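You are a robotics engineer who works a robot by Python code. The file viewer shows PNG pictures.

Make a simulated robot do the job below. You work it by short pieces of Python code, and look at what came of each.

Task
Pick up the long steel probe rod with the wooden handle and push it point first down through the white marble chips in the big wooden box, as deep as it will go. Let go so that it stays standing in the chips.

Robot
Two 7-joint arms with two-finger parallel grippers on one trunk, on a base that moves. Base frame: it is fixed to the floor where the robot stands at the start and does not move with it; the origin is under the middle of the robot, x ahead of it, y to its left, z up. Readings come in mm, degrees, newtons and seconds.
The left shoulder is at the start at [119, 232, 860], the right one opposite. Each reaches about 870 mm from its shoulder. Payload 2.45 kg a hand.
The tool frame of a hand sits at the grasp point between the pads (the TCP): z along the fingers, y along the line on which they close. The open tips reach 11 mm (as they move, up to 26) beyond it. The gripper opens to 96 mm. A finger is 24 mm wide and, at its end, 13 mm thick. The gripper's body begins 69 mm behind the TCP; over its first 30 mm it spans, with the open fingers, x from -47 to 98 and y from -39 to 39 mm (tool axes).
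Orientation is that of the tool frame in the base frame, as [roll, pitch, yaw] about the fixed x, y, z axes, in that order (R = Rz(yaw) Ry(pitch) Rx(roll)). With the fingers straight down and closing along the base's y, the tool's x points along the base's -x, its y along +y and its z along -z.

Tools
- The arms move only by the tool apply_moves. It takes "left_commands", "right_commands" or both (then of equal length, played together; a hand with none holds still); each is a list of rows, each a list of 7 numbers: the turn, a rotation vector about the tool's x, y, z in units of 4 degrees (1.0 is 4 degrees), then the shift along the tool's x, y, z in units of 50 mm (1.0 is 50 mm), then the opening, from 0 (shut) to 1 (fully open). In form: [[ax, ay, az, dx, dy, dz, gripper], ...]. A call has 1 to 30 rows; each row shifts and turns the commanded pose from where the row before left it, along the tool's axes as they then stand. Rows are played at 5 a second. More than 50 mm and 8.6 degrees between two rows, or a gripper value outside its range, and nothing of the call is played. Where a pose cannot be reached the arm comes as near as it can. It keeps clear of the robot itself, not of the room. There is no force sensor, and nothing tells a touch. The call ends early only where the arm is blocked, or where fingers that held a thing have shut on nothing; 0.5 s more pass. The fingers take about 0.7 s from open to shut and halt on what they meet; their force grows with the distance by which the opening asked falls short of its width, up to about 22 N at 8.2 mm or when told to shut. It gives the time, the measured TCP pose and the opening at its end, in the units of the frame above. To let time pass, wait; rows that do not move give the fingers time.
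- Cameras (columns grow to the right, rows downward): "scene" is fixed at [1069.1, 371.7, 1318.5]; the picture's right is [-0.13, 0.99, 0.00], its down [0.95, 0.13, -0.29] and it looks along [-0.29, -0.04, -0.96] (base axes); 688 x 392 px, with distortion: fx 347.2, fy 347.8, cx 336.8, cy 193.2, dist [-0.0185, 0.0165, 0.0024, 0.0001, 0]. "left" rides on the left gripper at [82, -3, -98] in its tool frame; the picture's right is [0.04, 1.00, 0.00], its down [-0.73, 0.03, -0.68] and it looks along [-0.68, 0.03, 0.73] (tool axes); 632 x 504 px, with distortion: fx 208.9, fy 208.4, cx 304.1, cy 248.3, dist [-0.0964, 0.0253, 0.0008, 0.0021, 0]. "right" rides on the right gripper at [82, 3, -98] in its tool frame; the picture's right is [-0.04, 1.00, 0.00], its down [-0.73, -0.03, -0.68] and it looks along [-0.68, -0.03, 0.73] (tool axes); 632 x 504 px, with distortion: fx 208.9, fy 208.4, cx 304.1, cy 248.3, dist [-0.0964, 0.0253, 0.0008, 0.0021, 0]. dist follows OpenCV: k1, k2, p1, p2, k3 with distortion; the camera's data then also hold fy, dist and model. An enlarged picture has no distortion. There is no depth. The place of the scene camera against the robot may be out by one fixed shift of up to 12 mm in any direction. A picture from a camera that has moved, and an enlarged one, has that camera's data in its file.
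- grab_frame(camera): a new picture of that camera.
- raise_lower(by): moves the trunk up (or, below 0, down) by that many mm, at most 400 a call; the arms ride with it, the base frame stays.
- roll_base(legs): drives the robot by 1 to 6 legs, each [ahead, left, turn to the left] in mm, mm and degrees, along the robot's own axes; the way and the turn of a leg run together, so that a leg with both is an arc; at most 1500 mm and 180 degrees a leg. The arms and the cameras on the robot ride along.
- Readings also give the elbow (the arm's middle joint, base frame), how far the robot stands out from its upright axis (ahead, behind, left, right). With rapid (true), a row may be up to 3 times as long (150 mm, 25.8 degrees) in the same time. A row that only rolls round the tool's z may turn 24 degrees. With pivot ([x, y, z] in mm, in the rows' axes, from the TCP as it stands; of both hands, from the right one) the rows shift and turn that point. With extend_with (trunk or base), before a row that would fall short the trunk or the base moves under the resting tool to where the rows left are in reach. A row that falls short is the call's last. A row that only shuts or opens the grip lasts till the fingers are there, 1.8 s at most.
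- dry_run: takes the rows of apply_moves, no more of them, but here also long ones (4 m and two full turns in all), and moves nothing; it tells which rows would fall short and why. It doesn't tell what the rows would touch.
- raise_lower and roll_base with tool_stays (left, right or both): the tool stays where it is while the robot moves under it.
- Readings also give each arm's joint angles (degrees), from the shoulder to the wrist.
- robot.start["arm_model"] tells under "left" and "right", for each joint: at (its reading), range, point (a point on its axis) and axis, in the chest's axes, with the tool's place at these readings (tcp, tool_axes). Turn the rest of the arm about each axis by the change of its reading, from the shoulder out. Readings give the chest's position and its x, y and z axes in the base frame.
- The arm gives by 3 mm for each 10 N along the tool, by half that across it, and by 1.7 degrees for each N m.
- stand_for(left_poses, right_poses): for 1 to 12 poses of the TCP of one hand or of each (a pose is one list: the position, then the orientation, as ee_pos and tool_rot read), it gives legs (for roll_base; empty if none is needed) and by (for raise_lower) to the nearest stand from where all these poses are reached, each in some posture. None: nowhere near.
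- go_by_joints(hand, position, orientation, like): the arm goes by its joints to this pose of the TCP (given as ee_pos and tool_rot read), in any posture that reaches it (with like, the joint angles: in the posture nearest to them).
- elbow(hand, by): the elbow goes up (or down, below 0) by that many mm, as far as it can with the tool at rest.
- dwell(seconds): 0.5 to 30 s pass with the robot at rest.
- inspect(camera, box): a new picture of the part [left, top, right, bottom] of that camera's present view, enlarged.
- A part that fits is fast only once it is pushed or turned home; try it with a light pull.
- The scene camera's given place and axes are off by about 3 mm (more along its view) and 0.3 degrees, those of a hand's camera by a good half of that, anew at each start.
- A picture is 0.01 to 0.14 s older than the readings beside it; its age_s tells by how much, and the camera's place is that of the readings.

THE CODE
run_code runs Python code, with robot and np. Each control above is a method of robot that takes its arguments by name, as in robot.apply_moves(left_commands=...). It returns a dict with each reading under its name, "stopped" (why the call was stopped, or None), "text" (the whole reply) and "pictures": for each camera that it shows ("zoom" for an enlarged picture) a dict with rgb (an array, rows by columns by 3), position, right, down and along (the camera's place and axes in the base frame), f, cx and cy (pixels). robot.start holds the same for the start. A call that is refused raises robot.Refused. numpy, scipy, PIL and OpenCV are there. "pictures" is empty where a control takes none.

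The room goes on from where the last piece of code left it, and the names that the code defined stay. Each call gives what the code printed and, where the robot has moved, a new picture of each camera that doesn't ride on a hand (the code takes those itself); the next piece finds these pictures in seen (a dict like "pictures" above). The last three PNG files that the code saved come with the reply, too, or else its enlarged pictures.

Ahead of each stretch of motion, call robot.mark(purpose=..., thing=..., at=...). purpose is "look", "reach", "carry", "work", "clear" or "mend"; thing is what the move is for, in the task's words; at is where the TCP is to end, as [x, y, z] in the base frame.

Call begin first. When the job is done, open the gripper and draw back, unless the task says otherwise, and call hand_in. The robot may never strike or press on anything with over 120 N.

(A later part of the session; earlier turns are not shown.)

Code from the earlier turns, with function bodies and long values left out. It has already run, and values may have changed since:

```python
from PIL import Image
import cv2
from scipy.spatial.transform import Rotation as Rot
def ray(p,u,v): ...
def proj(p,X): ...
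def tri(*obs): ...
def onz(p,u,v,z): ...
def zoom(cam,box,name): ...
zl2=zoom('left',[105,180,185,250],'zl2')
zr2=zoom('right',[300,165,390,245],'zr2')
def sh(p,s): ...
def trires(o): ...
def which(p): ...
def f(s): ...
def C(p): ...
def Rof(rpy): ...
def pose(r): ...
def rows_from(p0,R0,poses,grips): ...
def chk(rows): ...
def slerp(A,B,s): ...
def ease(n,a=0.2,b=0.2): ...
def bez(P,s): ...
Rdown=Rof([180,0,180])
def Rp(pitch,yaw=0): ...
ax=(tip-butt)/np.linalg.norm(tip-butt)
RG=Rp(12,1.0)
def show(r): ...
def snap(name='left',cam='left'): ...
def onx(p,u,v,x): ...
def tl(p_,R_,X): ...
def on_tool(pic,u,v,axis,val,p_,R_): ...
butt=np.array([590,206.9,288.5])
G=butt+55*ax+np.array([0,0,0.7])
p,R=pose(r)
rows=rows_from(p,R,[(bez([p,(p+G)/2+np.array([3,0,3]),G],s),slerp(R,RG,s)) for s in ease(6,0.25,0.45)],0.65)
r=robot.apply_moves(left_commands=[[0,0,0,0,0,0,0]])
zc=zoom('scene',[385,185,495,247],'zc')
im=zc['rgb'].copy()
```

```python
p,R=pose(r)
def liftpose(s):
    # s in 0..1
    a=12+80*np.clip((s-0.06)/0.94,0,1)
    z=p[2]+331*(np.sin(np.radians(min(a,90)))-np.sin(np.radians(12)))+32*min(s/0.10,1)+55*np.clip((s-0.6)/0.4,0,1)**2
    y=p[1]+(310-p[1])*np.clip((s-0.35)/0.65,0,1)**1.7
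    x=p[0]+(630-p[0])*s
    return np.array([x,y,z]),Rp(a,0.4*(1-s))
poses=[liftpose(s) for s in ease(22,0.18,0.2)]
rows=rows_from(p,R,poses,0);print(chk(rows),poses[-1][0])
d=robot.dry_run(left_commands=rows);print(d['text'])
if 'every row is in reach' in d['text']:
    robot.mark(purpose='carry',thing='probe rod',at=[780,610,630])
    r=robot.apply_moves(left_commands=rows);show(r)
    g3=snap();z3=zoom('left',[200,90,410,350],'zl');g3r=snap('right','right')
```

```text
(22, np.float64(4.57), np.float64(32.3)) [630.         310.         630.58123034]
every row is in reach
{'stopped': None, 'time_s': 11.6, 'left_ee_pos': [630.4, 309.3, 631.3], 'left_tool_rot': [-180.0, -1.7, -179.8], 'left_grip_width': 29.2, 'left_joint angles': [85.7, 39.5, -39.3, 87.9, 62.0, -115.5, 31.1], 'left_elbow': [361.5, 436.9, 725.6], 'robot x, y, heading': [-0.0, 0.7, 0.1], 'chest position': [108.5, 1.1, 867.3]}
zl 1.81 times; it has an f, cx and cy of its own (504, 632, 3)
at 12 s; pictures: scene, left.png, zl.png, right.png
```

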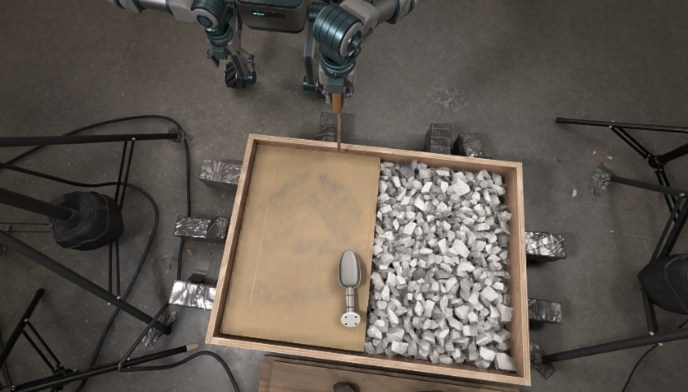

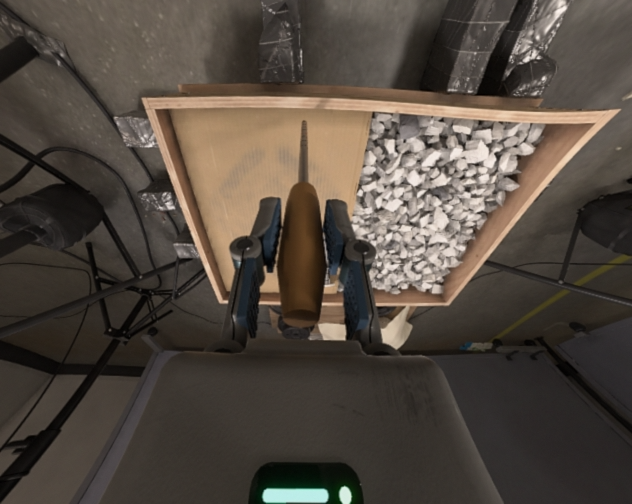

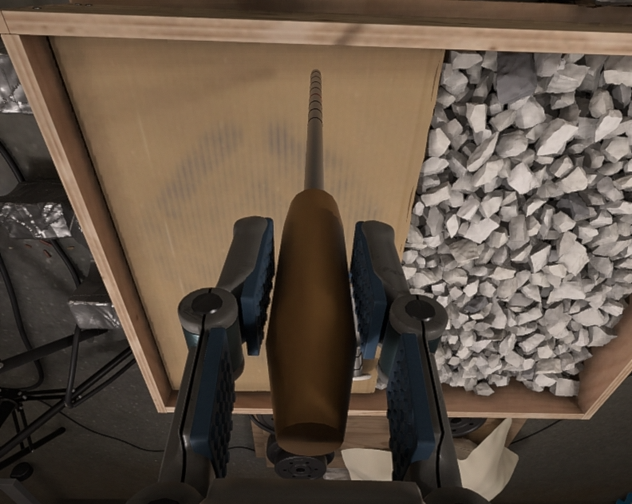

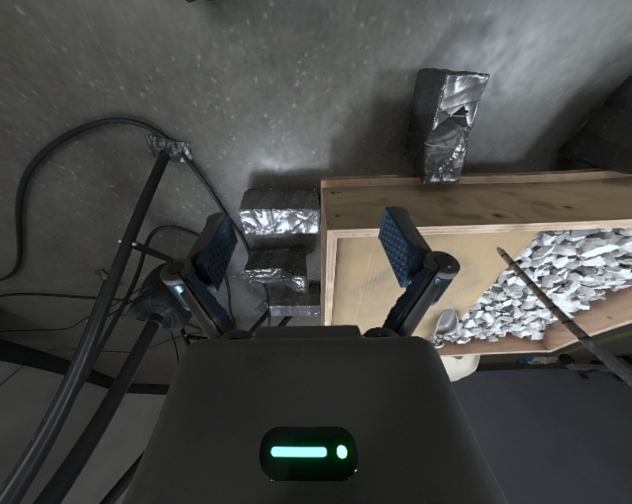

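```python
p,R=pose(r)
zr6=zoom('right',[480,230,632,390],'zr6')
zl7=zoom('left',[385,130,505,225],'zl7')
X,e=tri((z3,315.5,70),(g3r,498,249));print('tip',X,e,tl(p,R,X))
print('tip by length',on_tool(z3,315.5,71,2,333,p,R))
print('front',on_tool(z3,314,208,2,56,p,R),'butt',on_tool(z3,310,440,2,-54,p,R))
X,e=tri((g3,142,97),(zr2,200,413));print('corner',X,e)
X,e=tri((g3,180,85),(zr2,162,106));print('base plate',X,e)
X,e=tri((g3,142,97),(zl2,158,376));print('corner',X,e)
```

```text
zr6 2.89 times; it has an f, cx and cy of its own (504, 632, 3)
zl7 4.63 times; it has an f, cx and cy of its own (504, 632, 3)
tip [617.9 310.4 293.6] [0.3, 0.3] [  2.5   1.1 337.9]
tip by length [  2.8   1.3 333. ]
front [ 0.6  0.3 56. ] butt [ -2.3  -0.3 -54. ]
corner [582.2   4.2 275.7] [1.1, 1.1]
base plate [568.6   3.5 114. ] [0.6, 0.6]
corner [581.8   7.6 284.5] [1.3, 1.3]
at 12 s; pictures: zr6.png, zl7.png
```

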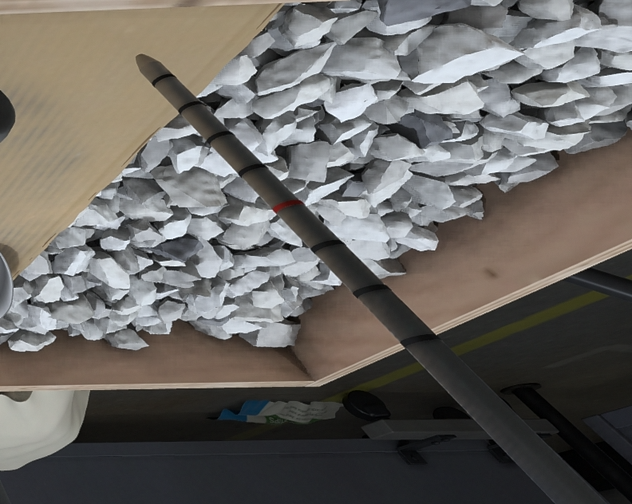

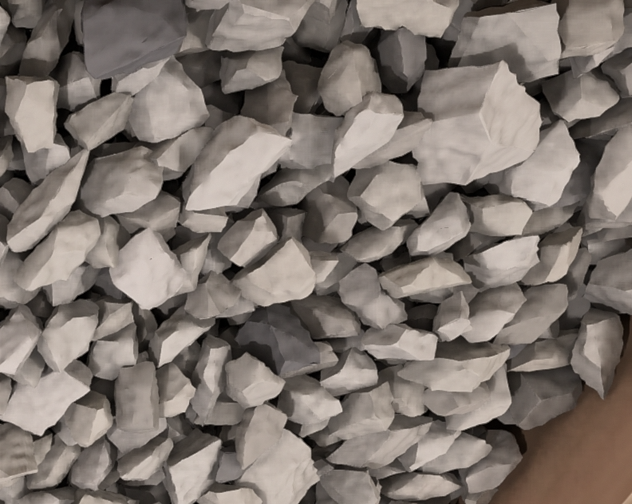

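```python
TIP=np.array([2.5,1.1,336.])
robot.mark(purpose='carry',thing='probe rod',at=[780,610,631])
r=robot.roll_base(legs=[[150,300,0]]);print(r['text'])
p,R=pose(r);print('tip',p+R.apply(TIP))
g4=snap();z4=zoom('left',[260,80,350,155],'zl');g4r=snap('right','right')
```

```text
time_s: 14.3
left_ee_pos: [777.2, 616.4, 631.9]
left_tool_rot: [-179.9, -2.1, -179.7]
left_grip_width: 29.2
left_joint angles: [85.7, 39.5, -39.3, 88.0, 62.1, -115.7, 31.2]
left_elbow: [511.5, 742.2, 727.0]
right_ee_pos: [599.2, 279.0, 451.8]
right_tool_rot: [-179.9, 0.0, -179.9]
right_grip_width: 95.9
right_joint angles: [86.6, 23.7, -88.6, 109.1, -122.0, 88.7, -94.6]
right_elbow: [546.6, -36.7, 686.3]
trunk travel left (down, up): [-36.0, 531.0]
robot x, y, heading: [146.5, 305.5, 0.1]
stands out: [690.0, 277.0, 519.0, 399.0]
chest position: [256.2, 308.8, 867.5]
chest axes: [[0.8722, 0.0017, -0.4892], [-0.0029, 1.0, -0.0017], [0.4892, 0.0029, 0.8722]]
tip [762.38685529 616.83601288 296.2158618 ]
zl 5.95 times; it has an f, cx and cy of its own (504, 632, 3)
at 14 s; pictures: scene, left.png, zl.png, right.png
```

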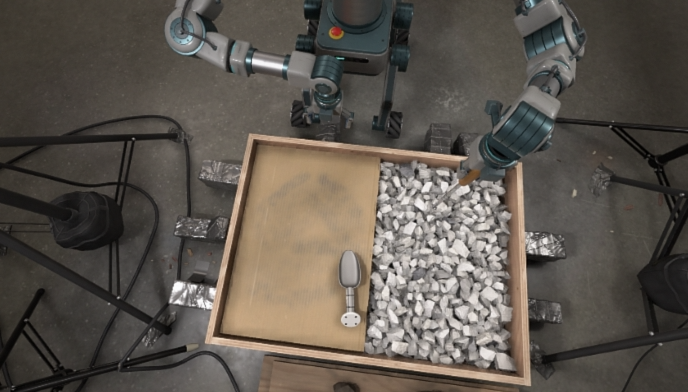

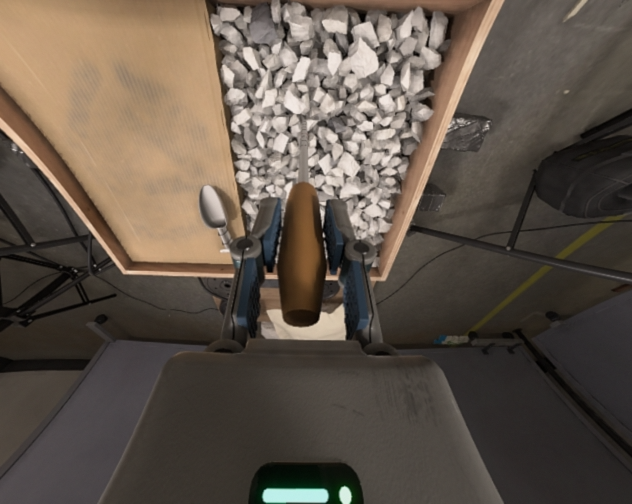

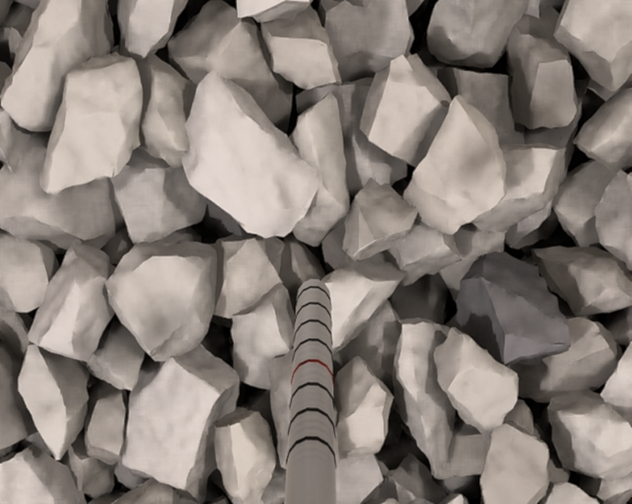

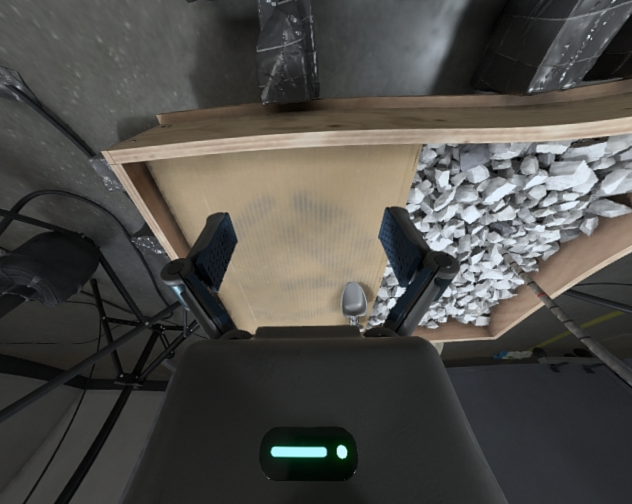

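```python
k=1/1.8
for a,b in [((212,72),(364,141)),((459,96),(634,185)),((403,55),(568,152)),((405,274),(566,357)),((371,179),(528,268)),((399,320),(572,401)),((158,361),(303,404)),((316,246),(446,336)),((48,192),(164,225)),((452,328),(665,397))]:
    print(a,tri((z4,*a),(C(zc),b[0]*k,b[1]*k)))
print(tri((z4,212,72),(zl7,149,228)),tri((z4,459,96),(zl7,296,238)),tri((z4,405,274),(zl7,217,320)))
for uv in [(322,256),(425,295),(335,262)]: print(uv,onz(z4,*uv,220),onz(z4,*uv,200))
z4b=zoom('left',[280,95,335,140],'zl')
zr7=zoom('right',[440,170,560,290],'zr')
zs11=zoom('scene',[400,165,490,230],'zs')
```

```text
(212, 72) (array([718.6, 582.5, 239.3]), [2.0, 2.0])
(459, 96) (array([721.5, 660. , 240.2]), [1.5, 1.5])
(403, 55) (array([712.4, 641.9, 235. ]), [1.5, 1.5])
(405, 274) (array([771.2, 647.7, 225.1]), [2.4, 2.4])
(371, 179) (array([745.3, 634.9, 223.6]), [1.4, 1.4])
(399, 320) (array([784.8, 647.6, 230.2]), [1.2, 1.2])
(158, 361) (array([799. , 566.1, 247.6]), [1.1, 1.1])
(316, 246) (array([765.9, 616.3, 211.1]), [2.7, 2.7])
(48, 192) (array([751.2, 527.8, 237.4]), [2.7, 2.7])
(452, 328) (array([784.2, 666.7, 248.4]), [1.0, 1.0])
(array([719. , 584.2, 234.2]), [1.1, 1.1]) (array([721.4, 662.5, 233.1]), [1.2, 1.2]) (array([772.1, 650.6, 219.9]), [0.9, 0.9])
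(322, 256) [768.9 620.8 220. ] [771.5 621.1 200. ]
(425, 295) [778.9 657.9 220. ] [782.  659.6 200. ]
(335, 262) [770.5 625.5 220. ] [773.2 625.9 200. ]
zl 9.96 times; it has an f, cx and cy of its own (504, 632, 3)
zr 3.83 times; it has an f, cx and cy of its own (504, 632, 3)
zs 5.96 times; it has an f, cx and cy of its own (389, 688, 3)
at 14 s; pictures: zl.png, zr.png, zs.png
```

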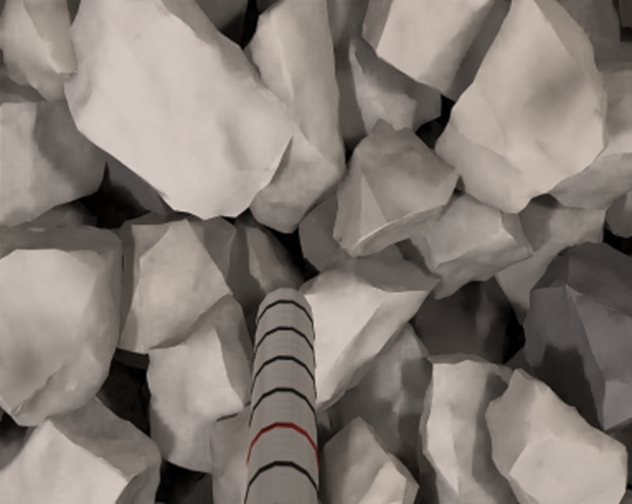

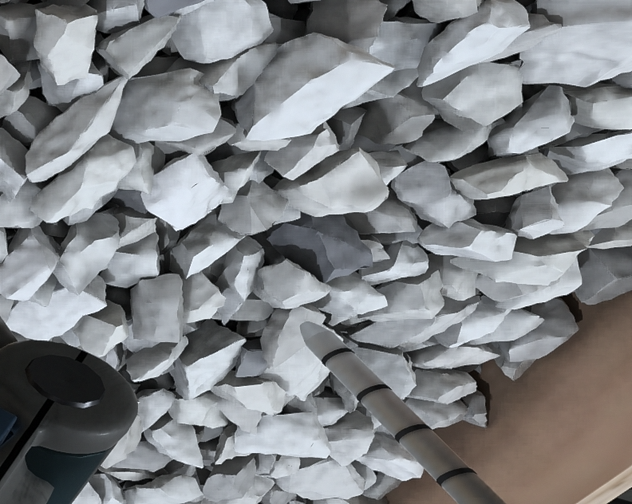

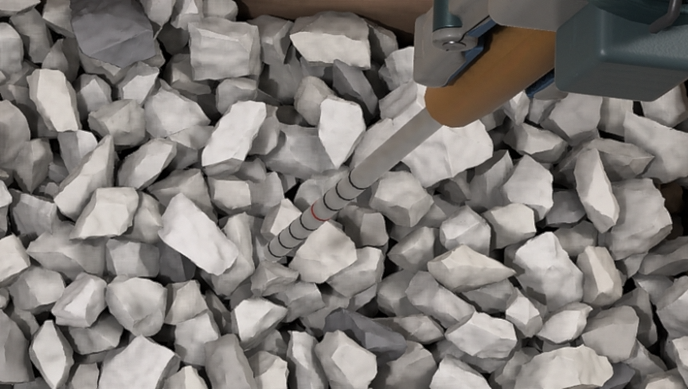

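```python
dirt=np.array([4.8,1.4,390.]);dirt/=np.linalg.norm(dirt)
w=Rdown.apply(dirt);c=np.cross(w,[0,0,-1]);Rv=Rot.from_rotvec(c)*Rdown;print(Rv.apply(dirt).round(4))
H=np.array([771.,618.5])
def tcp_for(zt,Rr=None,xy=None):
    Rr=Rv if Rr is None else Rr; xy=H if xy is None else xy
    return np.array([*xy,zt])-Rr.apply(TIP)
robot.mark(purpose='work',thing='probe rod down through the marble chips',at=tcp_for(125).round(1).tolist())
p,R=pose(r)
A=tcp_for(245)
poses=[(p+(A-p)*s,slerp(R,Rv,s)) for s in [0.12,0.36,0.62,0.84,1]]+[(tcp_for(zt),Rv) for zt in [238,231,224,218,212,206,200,195,190,186]]
rows=rows_from(p,R,poses,0);print(chk(rows))
r=robot.apply_moves(left_commands=rows);show(r)
cp,cR=poses[-1]
def state(save=True):
    p,R=pose(r)
    print('t',r['time_s'],'stopped',r['stopped'],'lag',(p-cp).round(1),'rot',np.degrees((R*cR.inv()).as_rotvec()).round(1),'tip(no slip)',(p+R.apply(TIP)).round(1),'w',r['left_grip_width'])
def look():
    global za,zb_,zc_
    za=robot.inspect(camera='left',box=[200,90,410,350])['pictures']['zoom']
    zb_=robot.inspect(camera='left',box=[265,95,345,160])['pictures']['zoom']
    zc_=robot.inspect(camera='right',box=[450,180,590,290])['pictures']['zoom']
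    Image.fromarray(za['rgb']).save('a.png');Image.fromarray(zb_['rgb']).save('b.png');Image.fromarray(zc_['rgb']).save('c.png')
state();look()
```

```text
[-0.  0. -1.]
(15, np.float64(0.73), np.float64(13.4))
{'stopped': None, 'time_s': 17.7, 'left_ee_pos': [769.1, 619.0, 522.2], 'left_tool_rot': [-179.9, 0.9, 179.8], 'left_grip_width': 29.2, 'left_joint angles': [78.1, 44.0, -48.7, 88.5, 60.7, -97.3, 31.5], 'left_elbow': [479.5, 760.8, 703.3], 'robot x, y, heading': [146.5, 305.1, 0.1], 'chest position': [255.4, 308.3, 866.2]}
t 17.7 stopped None lag [-0.3  0.4  0.2] rot [ 0.1 -0.2 -0.2] tip(no slip) [771.9 619.5 186.2] w 29.2
at 18 s; pictures: scene, a.png, b.png, c.png
```

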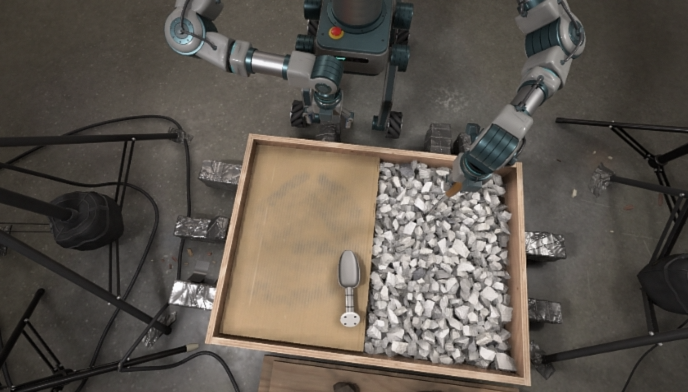

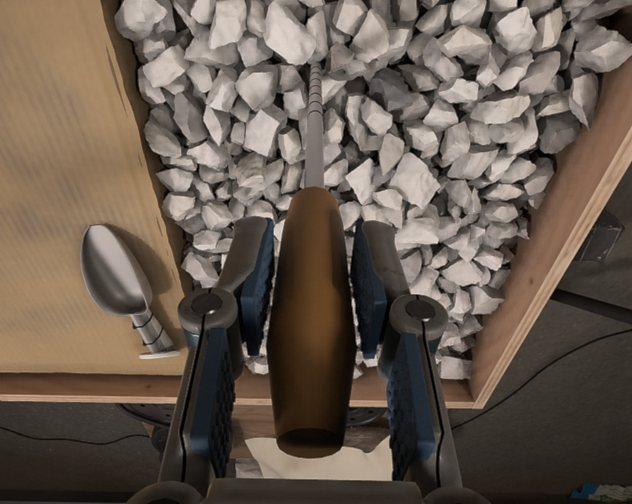

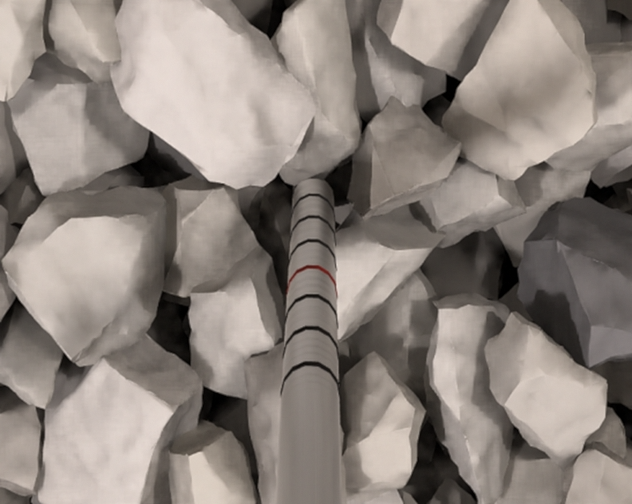

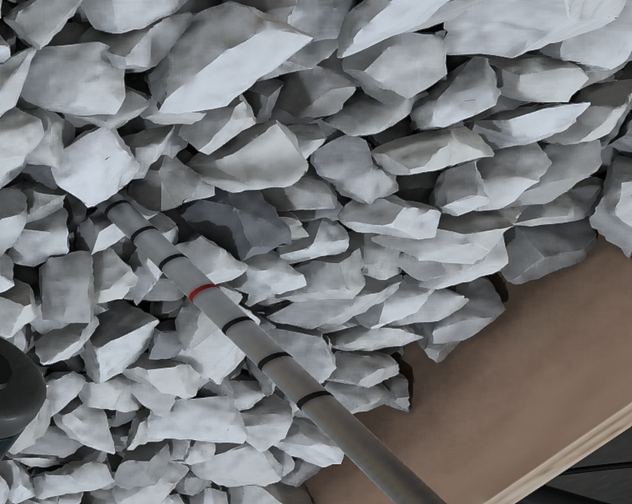

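```python
zt=186
def go(poses,g=0):
    global r,cp,cR
    rows=rows_from(cp,cR,poses,g)
    r=robot.apply_moves(left_commands=rows);cp,cR=poses[-1];state()
go([(tcp_for(zt-d),Rv) for d in [4,9,14,19,24,28]]);zt-=28
look()
```

```text
t 23.6 stopped None lag [1.1 1.6 5.3] rot [ 0.  -0.7 -0.2] tip(no slip) [776.2 620.1 163.3] w 29.2
at 24 s; pictures: scene, a.png, b.png, c.png
```

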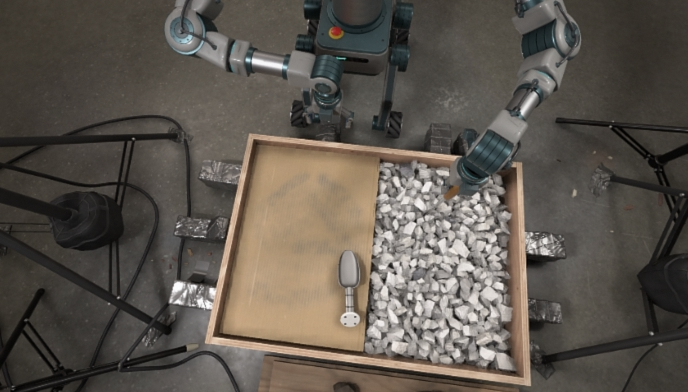

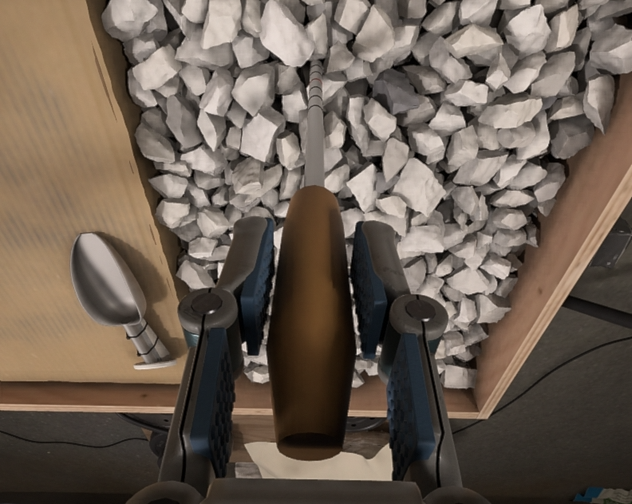

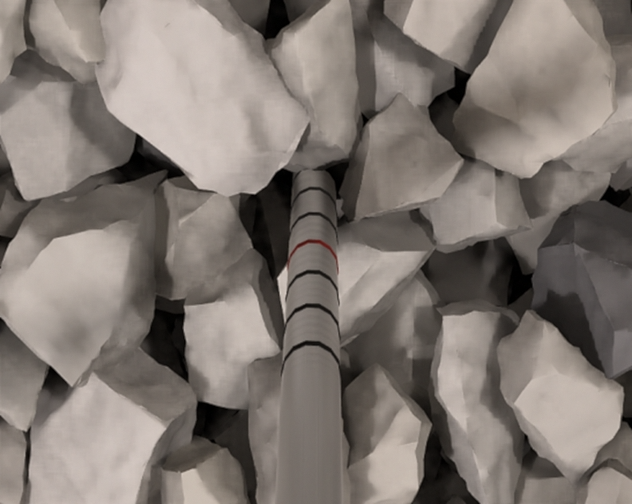

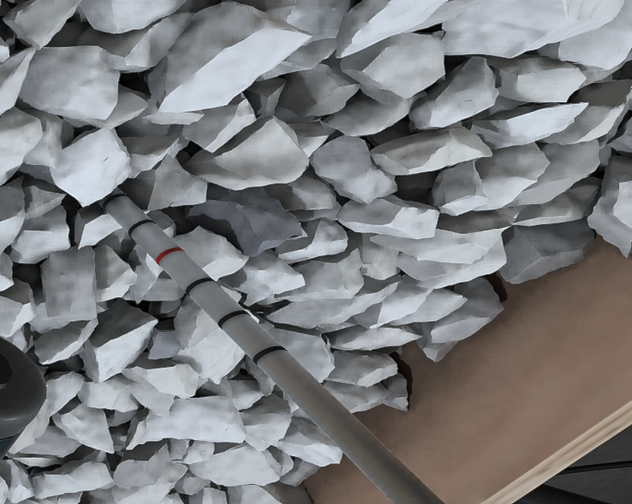

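```python
go([(tcp_for(zt-d),Rv) for d in [2.5,5,7.5,10]]);zt-=10
look()
```

```text
t 29.0 stopped None lag [1.1 1.3 9.5] rot [ 0.2 -0.9 -0.3] tip(no slip) [777.4 621.  157.6] w 29.2
at 29 s; pictures: scene, a.png, b.png, c.png
```

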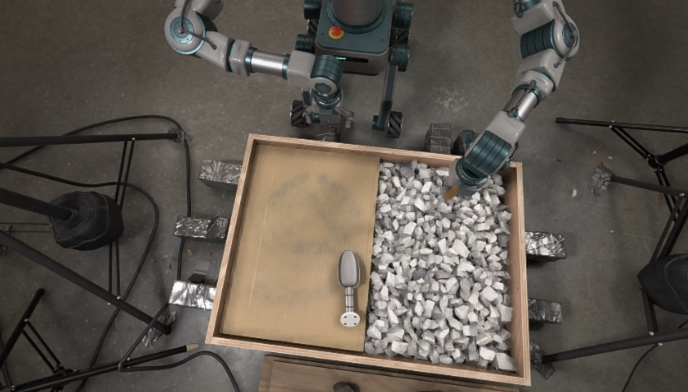

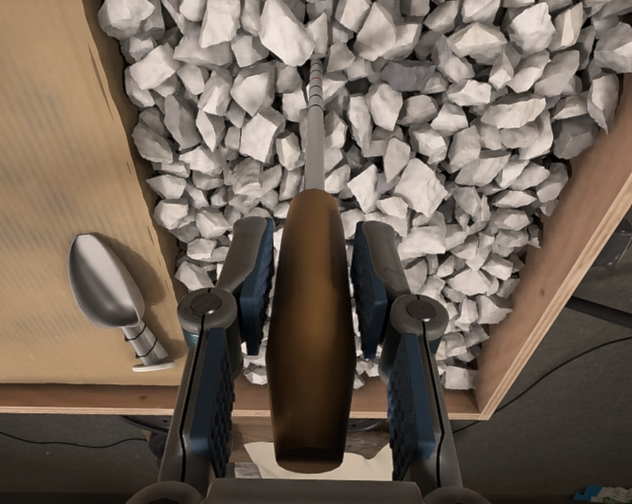

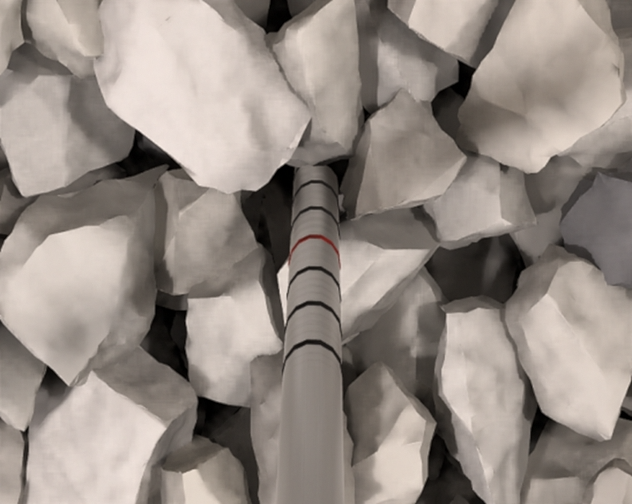

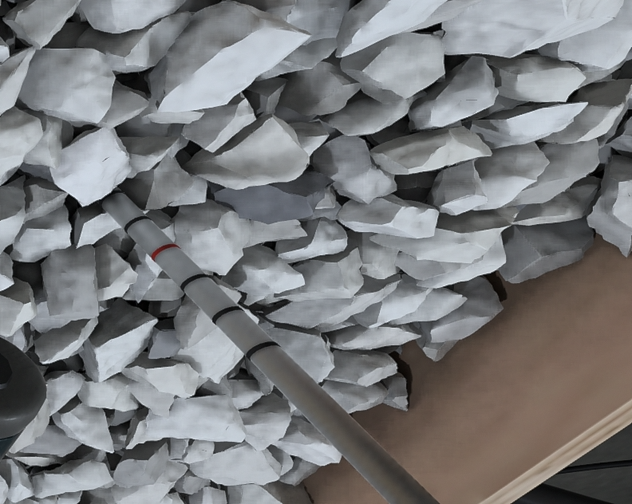

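```python
def red(pic):
    a=pic['rgb'].astype(float);m=(a[...,0]>1.9*a[...,1])&(a[...,0]>1.7*a[...,2])&(a[...,0]>60)&(a[...,2]>0.65*a[...,1])
    ys,xs=np.nonzero(m)
    if len(xs)<10: return None
    P=np.c_[xs,ys].astype(float);P=P[np.linalg.norm(P-np.median(P,0),axis=1)<40]
    c=P.mean(0);u=np.linalg.svd(P-c,full_matrices=False)[2][0];t=(P-c)@u
    return (P[t<np.percentile(t,5)].mean(0)+P[t>np.percentile(t,95)].mean(0))/2
def meas():
    a,b=red(zb_),red(zc_)
    if a is None or b is None: print('red hidden',a,b);return
    X,e=tri((zb_,*a),(zc_,*b));p,R=pose(r);print('red ring',X,e,'in tool',tl(p,R,X),'tip z',round(X[2]-100,1));return X
meas()
def Rz(a): return Rot.from_euler('z',a,degrees=True)
tw=[7,14,18,14,7,0,-7,-14,-18,-14,-7,0]
go([(tcp_for(zt-8*(i+1)/len(tw),Rz(a)*Rv),Rz(a)*Rv) for i,a in enumerate(tw)]);zt-=8
look();meas()
```

```text
red ring [764.7 619.7 255.3] [0.4, 0.4] in tool [ 1.240e+01 -2.000e-01  2.379e+02] tip z 155.3
t 36.2 stopped None lag [2.8 1.  8.3] rot [ 0.1 -1.  -0.2] tip(no slip) [779.7 620.1 148.4] w 29.2
red ring [764.9 619.1 254.8] [0.7, 0.7] in tool [ 1.410e+01 -1.000e-01  2.292e+02] tip z 154.8
at 36 s; pictures: scene, a.png, b.png, c.png
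```

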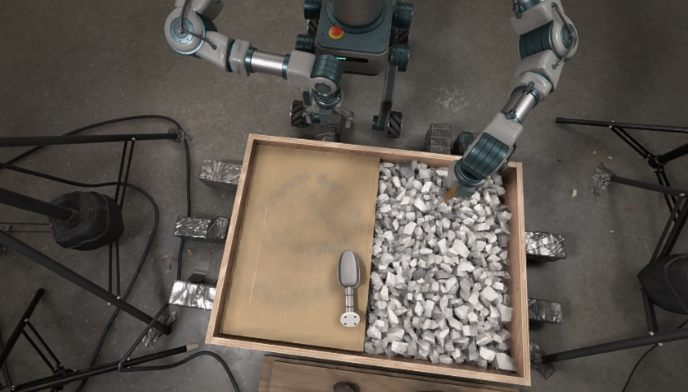

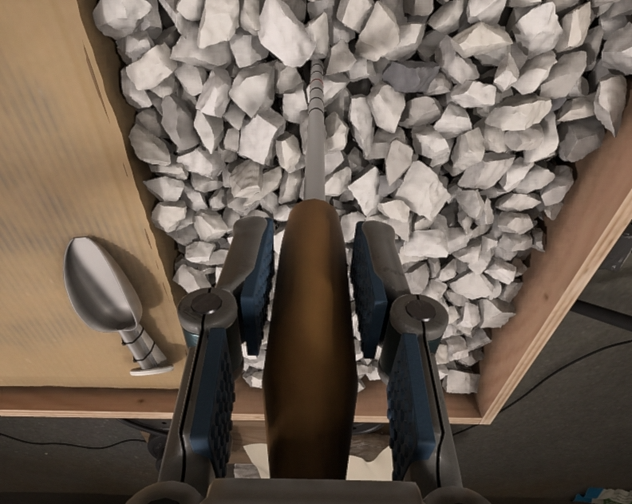

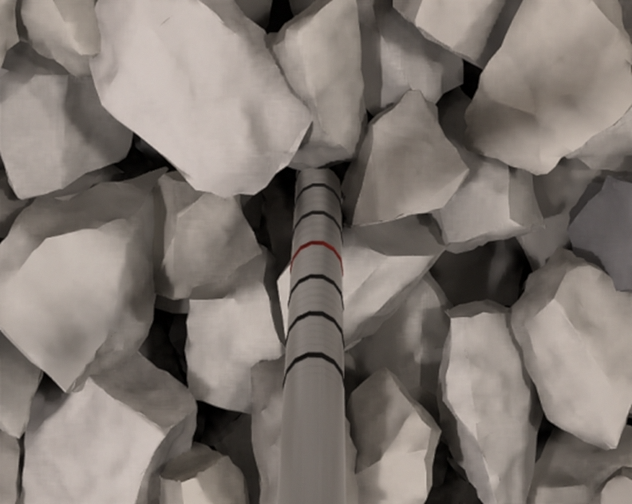

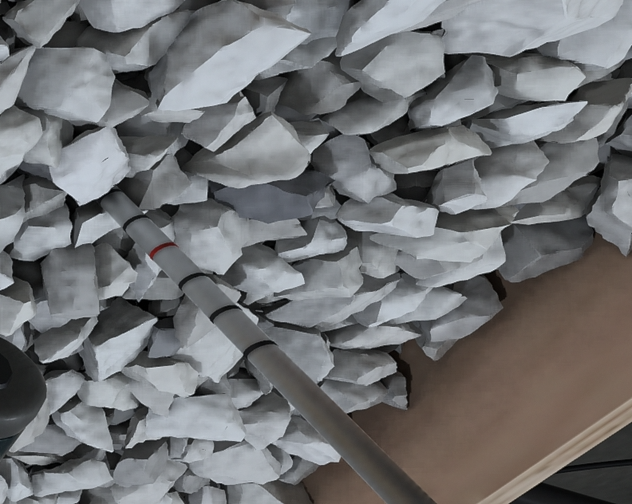

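```python
def aim(P,T,tw=0):
    d=np.array(T,float)-P;d/=np.linalg.norm(d);c=np.cross([0,0,-1.],d);n=np.linalg.norm(c)
    Q=Rot.from_rotvec(c/n*np.arcsin(n)) if n>1e-9 else Rot.identity()
    return Q*Rz(tw)*Rdown
T=np.array([763,619,157.])
n=14;poses=[];c0=cp.copy();R00=cR
for i in range(n):
    s=(i+1)/n
    cen=c0+np.array([(764-c0[0])*min(1,s*3),0,-8*min(1,s*1.5)])
    rad=14*min(1,s/0.25,(1-s)/0.2);ph=2*np.pi*1.5*s+np.pi
    P=cen+rad*np.array([np.cos(ph),np.sin(ph),0])
    poses.append((P,slerp(R00,aim(P,T+[0,0,-14]),min(1,s*4))))
go(poses)
look();meas();show(r)
```

```text
t 43.6 stopped None lag [ 2.  -0.2  8.8] rot [ 0.2 -0.8 -0.2] tip(no slip) [767.  621.3 140.8] w 29.2
red ring [764.7 618.7 254.7] [0.0, 0.0] in tool [  3.6  -0.9 222.1] tip z 154.7
{'stopped': None, 'time_s': 43.6, 'left_ee_pos': [766.0, 618.4, 476.8], 'left_tool_rot': [179.7, 0.6, 179.8], 'left_grip_width': 29.2, 'left_joint angles': [75.0, 42.7, -50.5, 85.0, 58.2, -92.4, 30.0], 'left_elbow': [473.3, 755.3, 684.0], 'robot x, y, heading': [146.5, 305.1, 0.0], 'chest position': [253.7, 306.0, 866.9]}
at 44 s; pictures: scene, a.png, b.png, c.png
```

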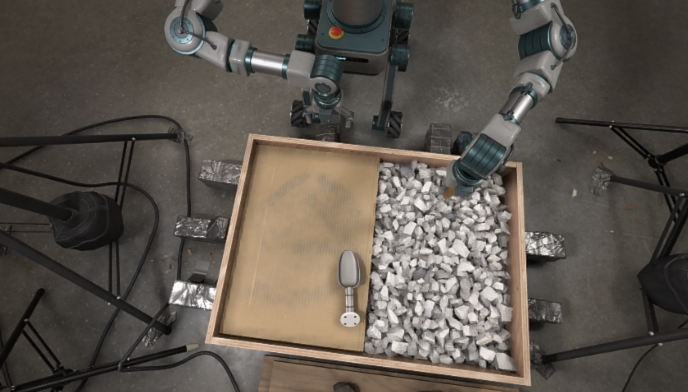

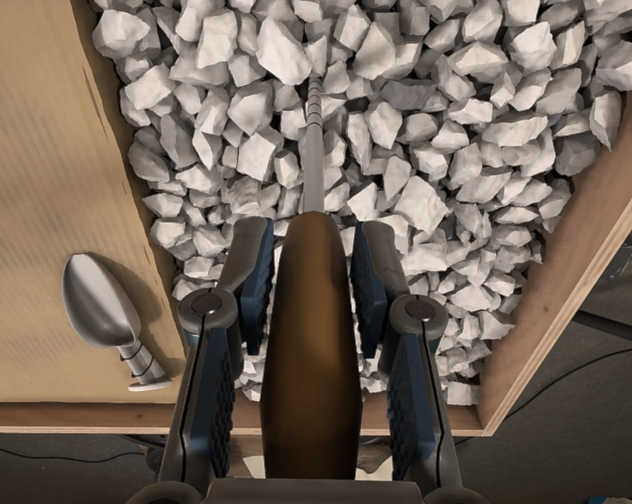

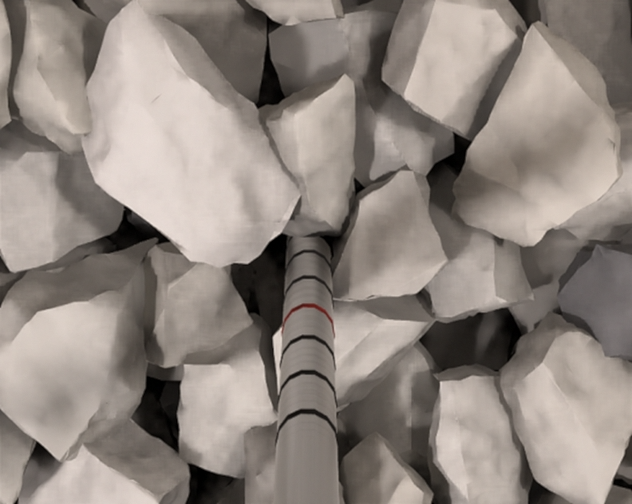

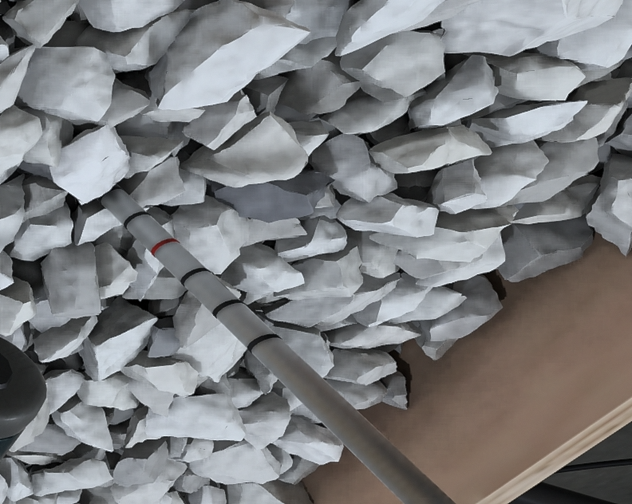

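```python
c0=cp.copy()
go([(c0+[0,0,-d],cR) for d in [2,4,6,8]])
look();meas();show(r)
```

```text
t 49.1 stopped None lag [ 2.  -0.1 12.8] rot [ 0.1 -0.7 -0.2] tip(no slip) [766.4 620.8 136.8] w 29.2
red ring [764.  617.9 252. ] [0.3, 0.3] in tool [  3.9  -1.4 220.8] tip z 152.0
{'stopped': None, 'time_s': 49.1, 'left_ee_pos': [766.0, 618.5, 472.8], 'left_tool_rot': [179.8, 0.5, 179.8], 'left_grip_width': 29.2, 'left_joint angles': [74.9, 42.4, -50.5, 84.1, 58.1, -91.9, 29.5], 'left_elbow': [472.9, 753.3, 688.6], 'robot x, y, heading': [146.5, 305.1, 0.1], 'chest position': [253.0, 305.7, 867.3]}
at 49 s; pictures: scene, a.png, b.png, c.png
```

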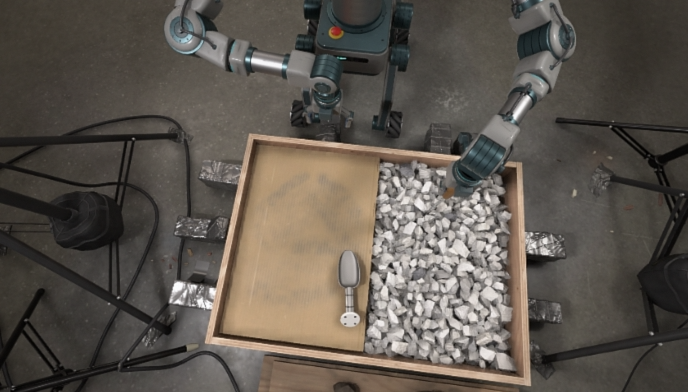

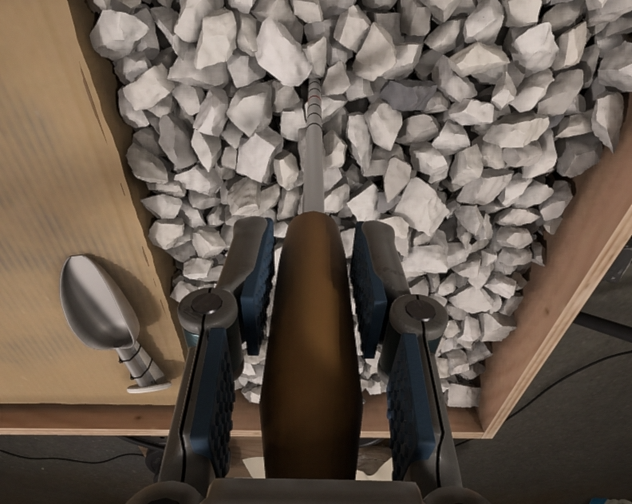

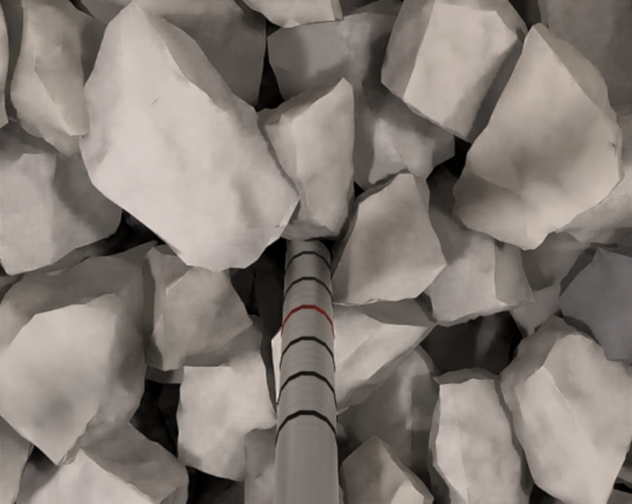

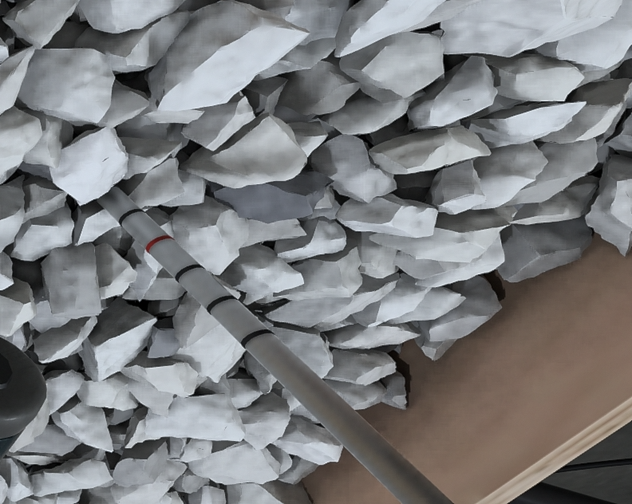

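```python
TIP=np.array([5,-1.5,321.])
c0=cp.copy();R00=cR
tw=[6,12,6,0,-6,-12,-6,0]
go([(c0+[0,0,-6*min(1,(i+1)/5)],Rz(a)*R00) for i,a in enumerate(tw)])
look();meas();show(r)
```

```text
t 55.4 stopped None lag [-0.6  0.3  2.2] rot [ 0.  -1.1 -0.3] tip(no slip) [763.4 618.  135.2] w 29.2
red ring [765.  618.1 234.6] [0.1, 0.1] in tool [  1.9  -1.2 221.6] tip z 134.6
{'stopped': None, 'time_s': 55.4, 'left_ee_pos': [763.4, 618.9, 456.2], 'left_tool_rot': [179.9, 0.9, 179.7], 'left_grip_width': 29.2, 'left_joint angles': [73.5, 42.5, -51.3, 84.0, 57.4, -89.5, 29.6], 'left_elbow': [466.4, 753.7, 686.0], 'robot x, y, heading': [146.5, 305.1, 0.1], 'chest position': [256.3, 307.2, 867.8]}
at 56 s; pictures: scene, a.png, b.png, c.png
```

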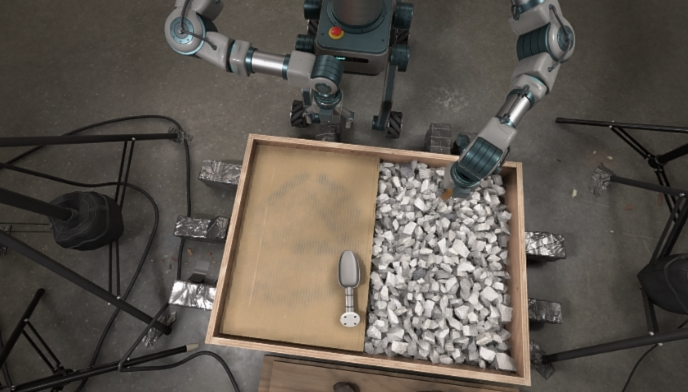

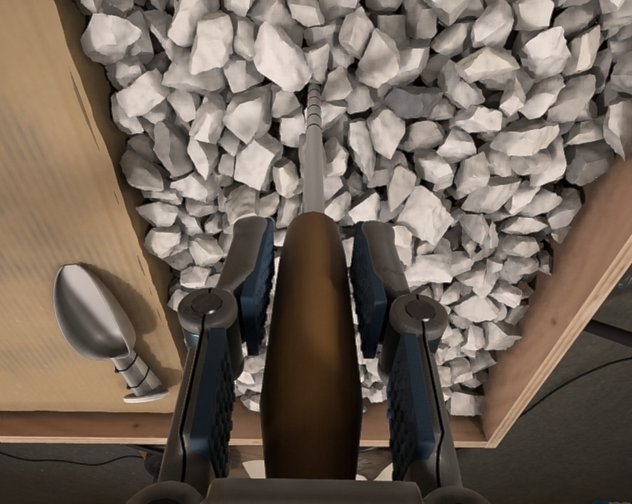

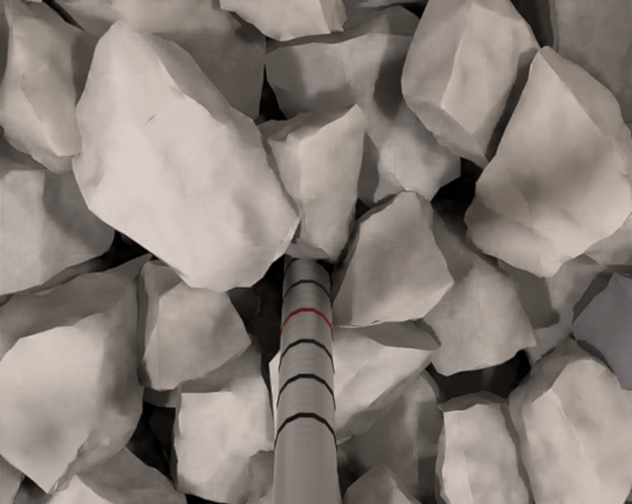

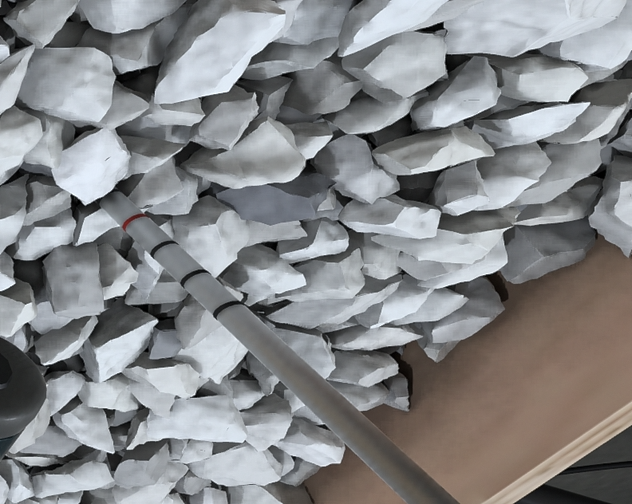

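```python
c0=cp.copy()
go([(c0+[0,0,-d],cR) for d in [3,6,9,11.5,14,16]])
look();meas();show(r)
```

```text
t 61.3 stopped None lag [-0.7  0.1  4.7] rot [ 0.  -0.8 -0.3] tip(no slip) [761.7 617.8 121.7] w 29.2
red ring [765.6 617.8 218.5] [1.3, 1.3] in tool [  0.   -1.3 224.2] tip z 118.5
{'stopped': None, 'time_s': 61.3, 'left_ee_pos': [763.3, 618.7, 442.7], 'left_tool_rot': [179.9, 0.6, 179.7], 'left_grip_width': 29.2, 'left_joint angles': [72.9, 41.5, -51.6, 81.7, 56.7, -88.1, 28.7], 'left_elbow': [467.5, 749.5, 676.6], 'robot x, y, heading': [146.4, 305.1, 0.1], 'chest position': [255.9, 307.0, 867.8]}
at 62 s; pictures: scene, a.png, b.png, c.png
```

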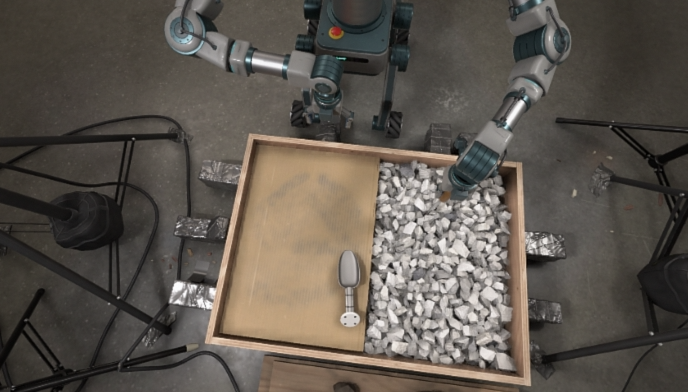

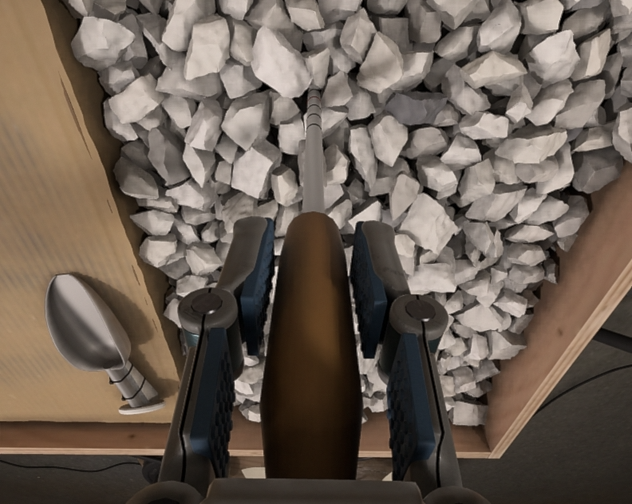

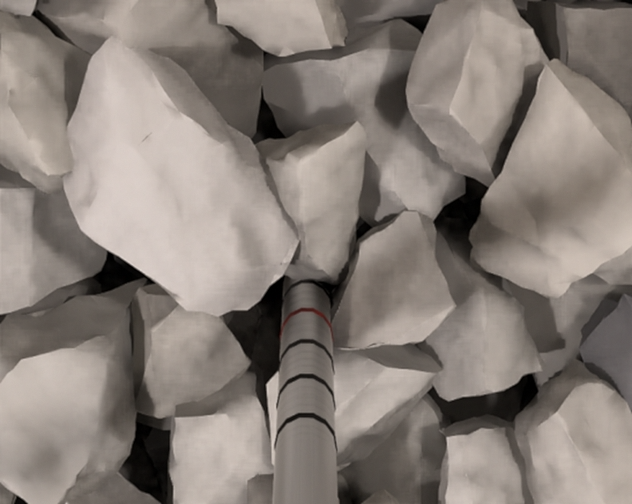

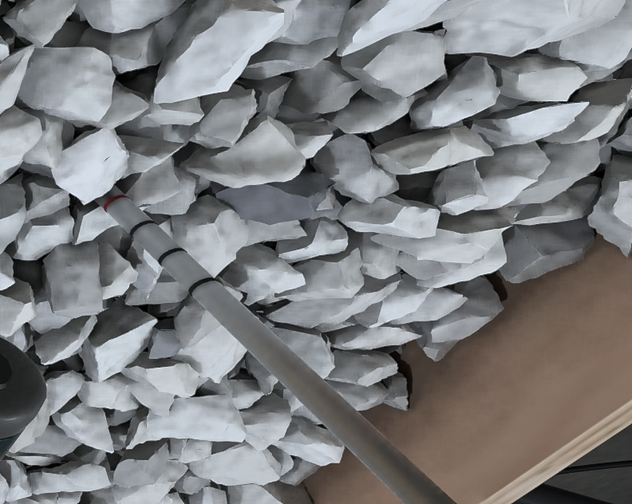

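```python
c0=cp.copy()
go([(c0+[0,0,-d],cR) for d in [2.5,5,7,9]])
look();meas();show(r)
```

```text
t 66.5 stopped None lag [ 1.6 -0.6 10.8] rot [ 0.2 -0.7 -0.4] tip(no slip) [763.4 618.2 118.8] w 29.2
red ring [765.6 618.5 216.7] [0.2, 0.2] in tool [  2.   -0.7 223.1] tip z 116.7
{'stopped': None, 'time_s': 66.5, 'left_ee_pos': [765.6, 618.0, 439.8], 'left_tool_rot': [179.7, 0.5, 179.6], 'left_grip_width': 29.2, 'left_joint angles': [72.9, 41.0, -51.8, 80.8, 56.4, -87.9, 28.2], 'left_elbow': [470.7, 746.3, 677.4], 'robot x, y, heading': [146.5, 305.1, 0.1], 'chest position': [253.3, 306.3, 867.9]}
at 67 s; pictures: scene, a.png, b.png, c.png
```

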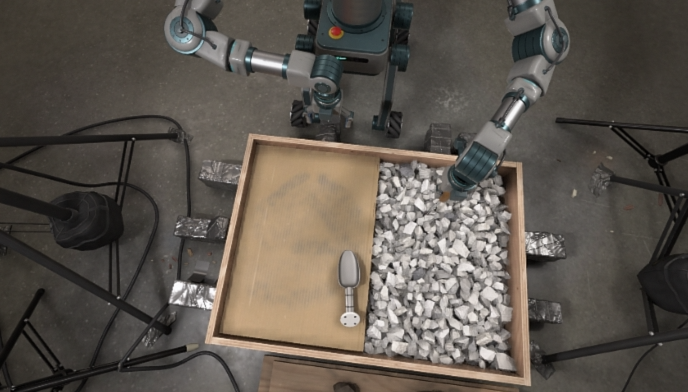

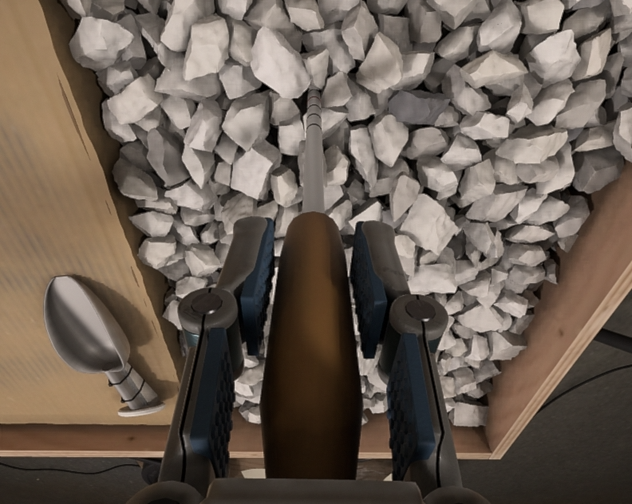

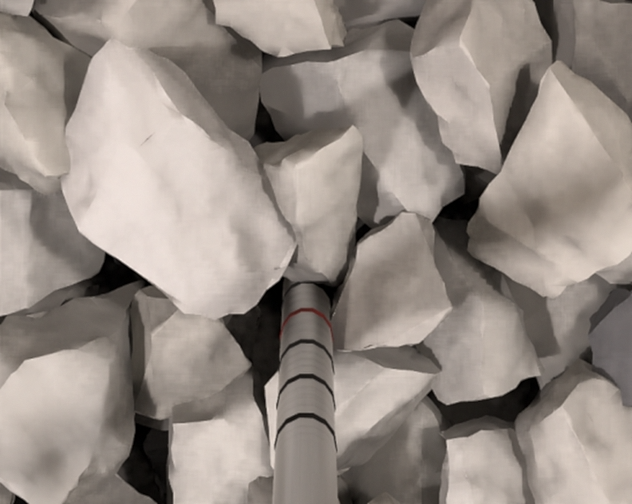

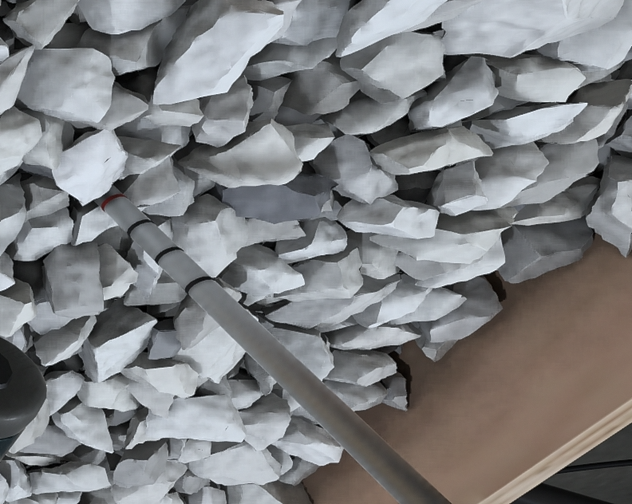

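```python
zr8=zoom('right',[95,100,195,175],'zr8')
zr9=zoom('right',[455,200,525,255],'zr9')
```

```text
zr8 5.32 times; it has an f, cx and cy of its own (504, 632, 3)
zr9 7.70 times; it has an f, cx and cy of its own (504, 632, 3)
at 71 s; pictures: zr8.png, zr9.png
```

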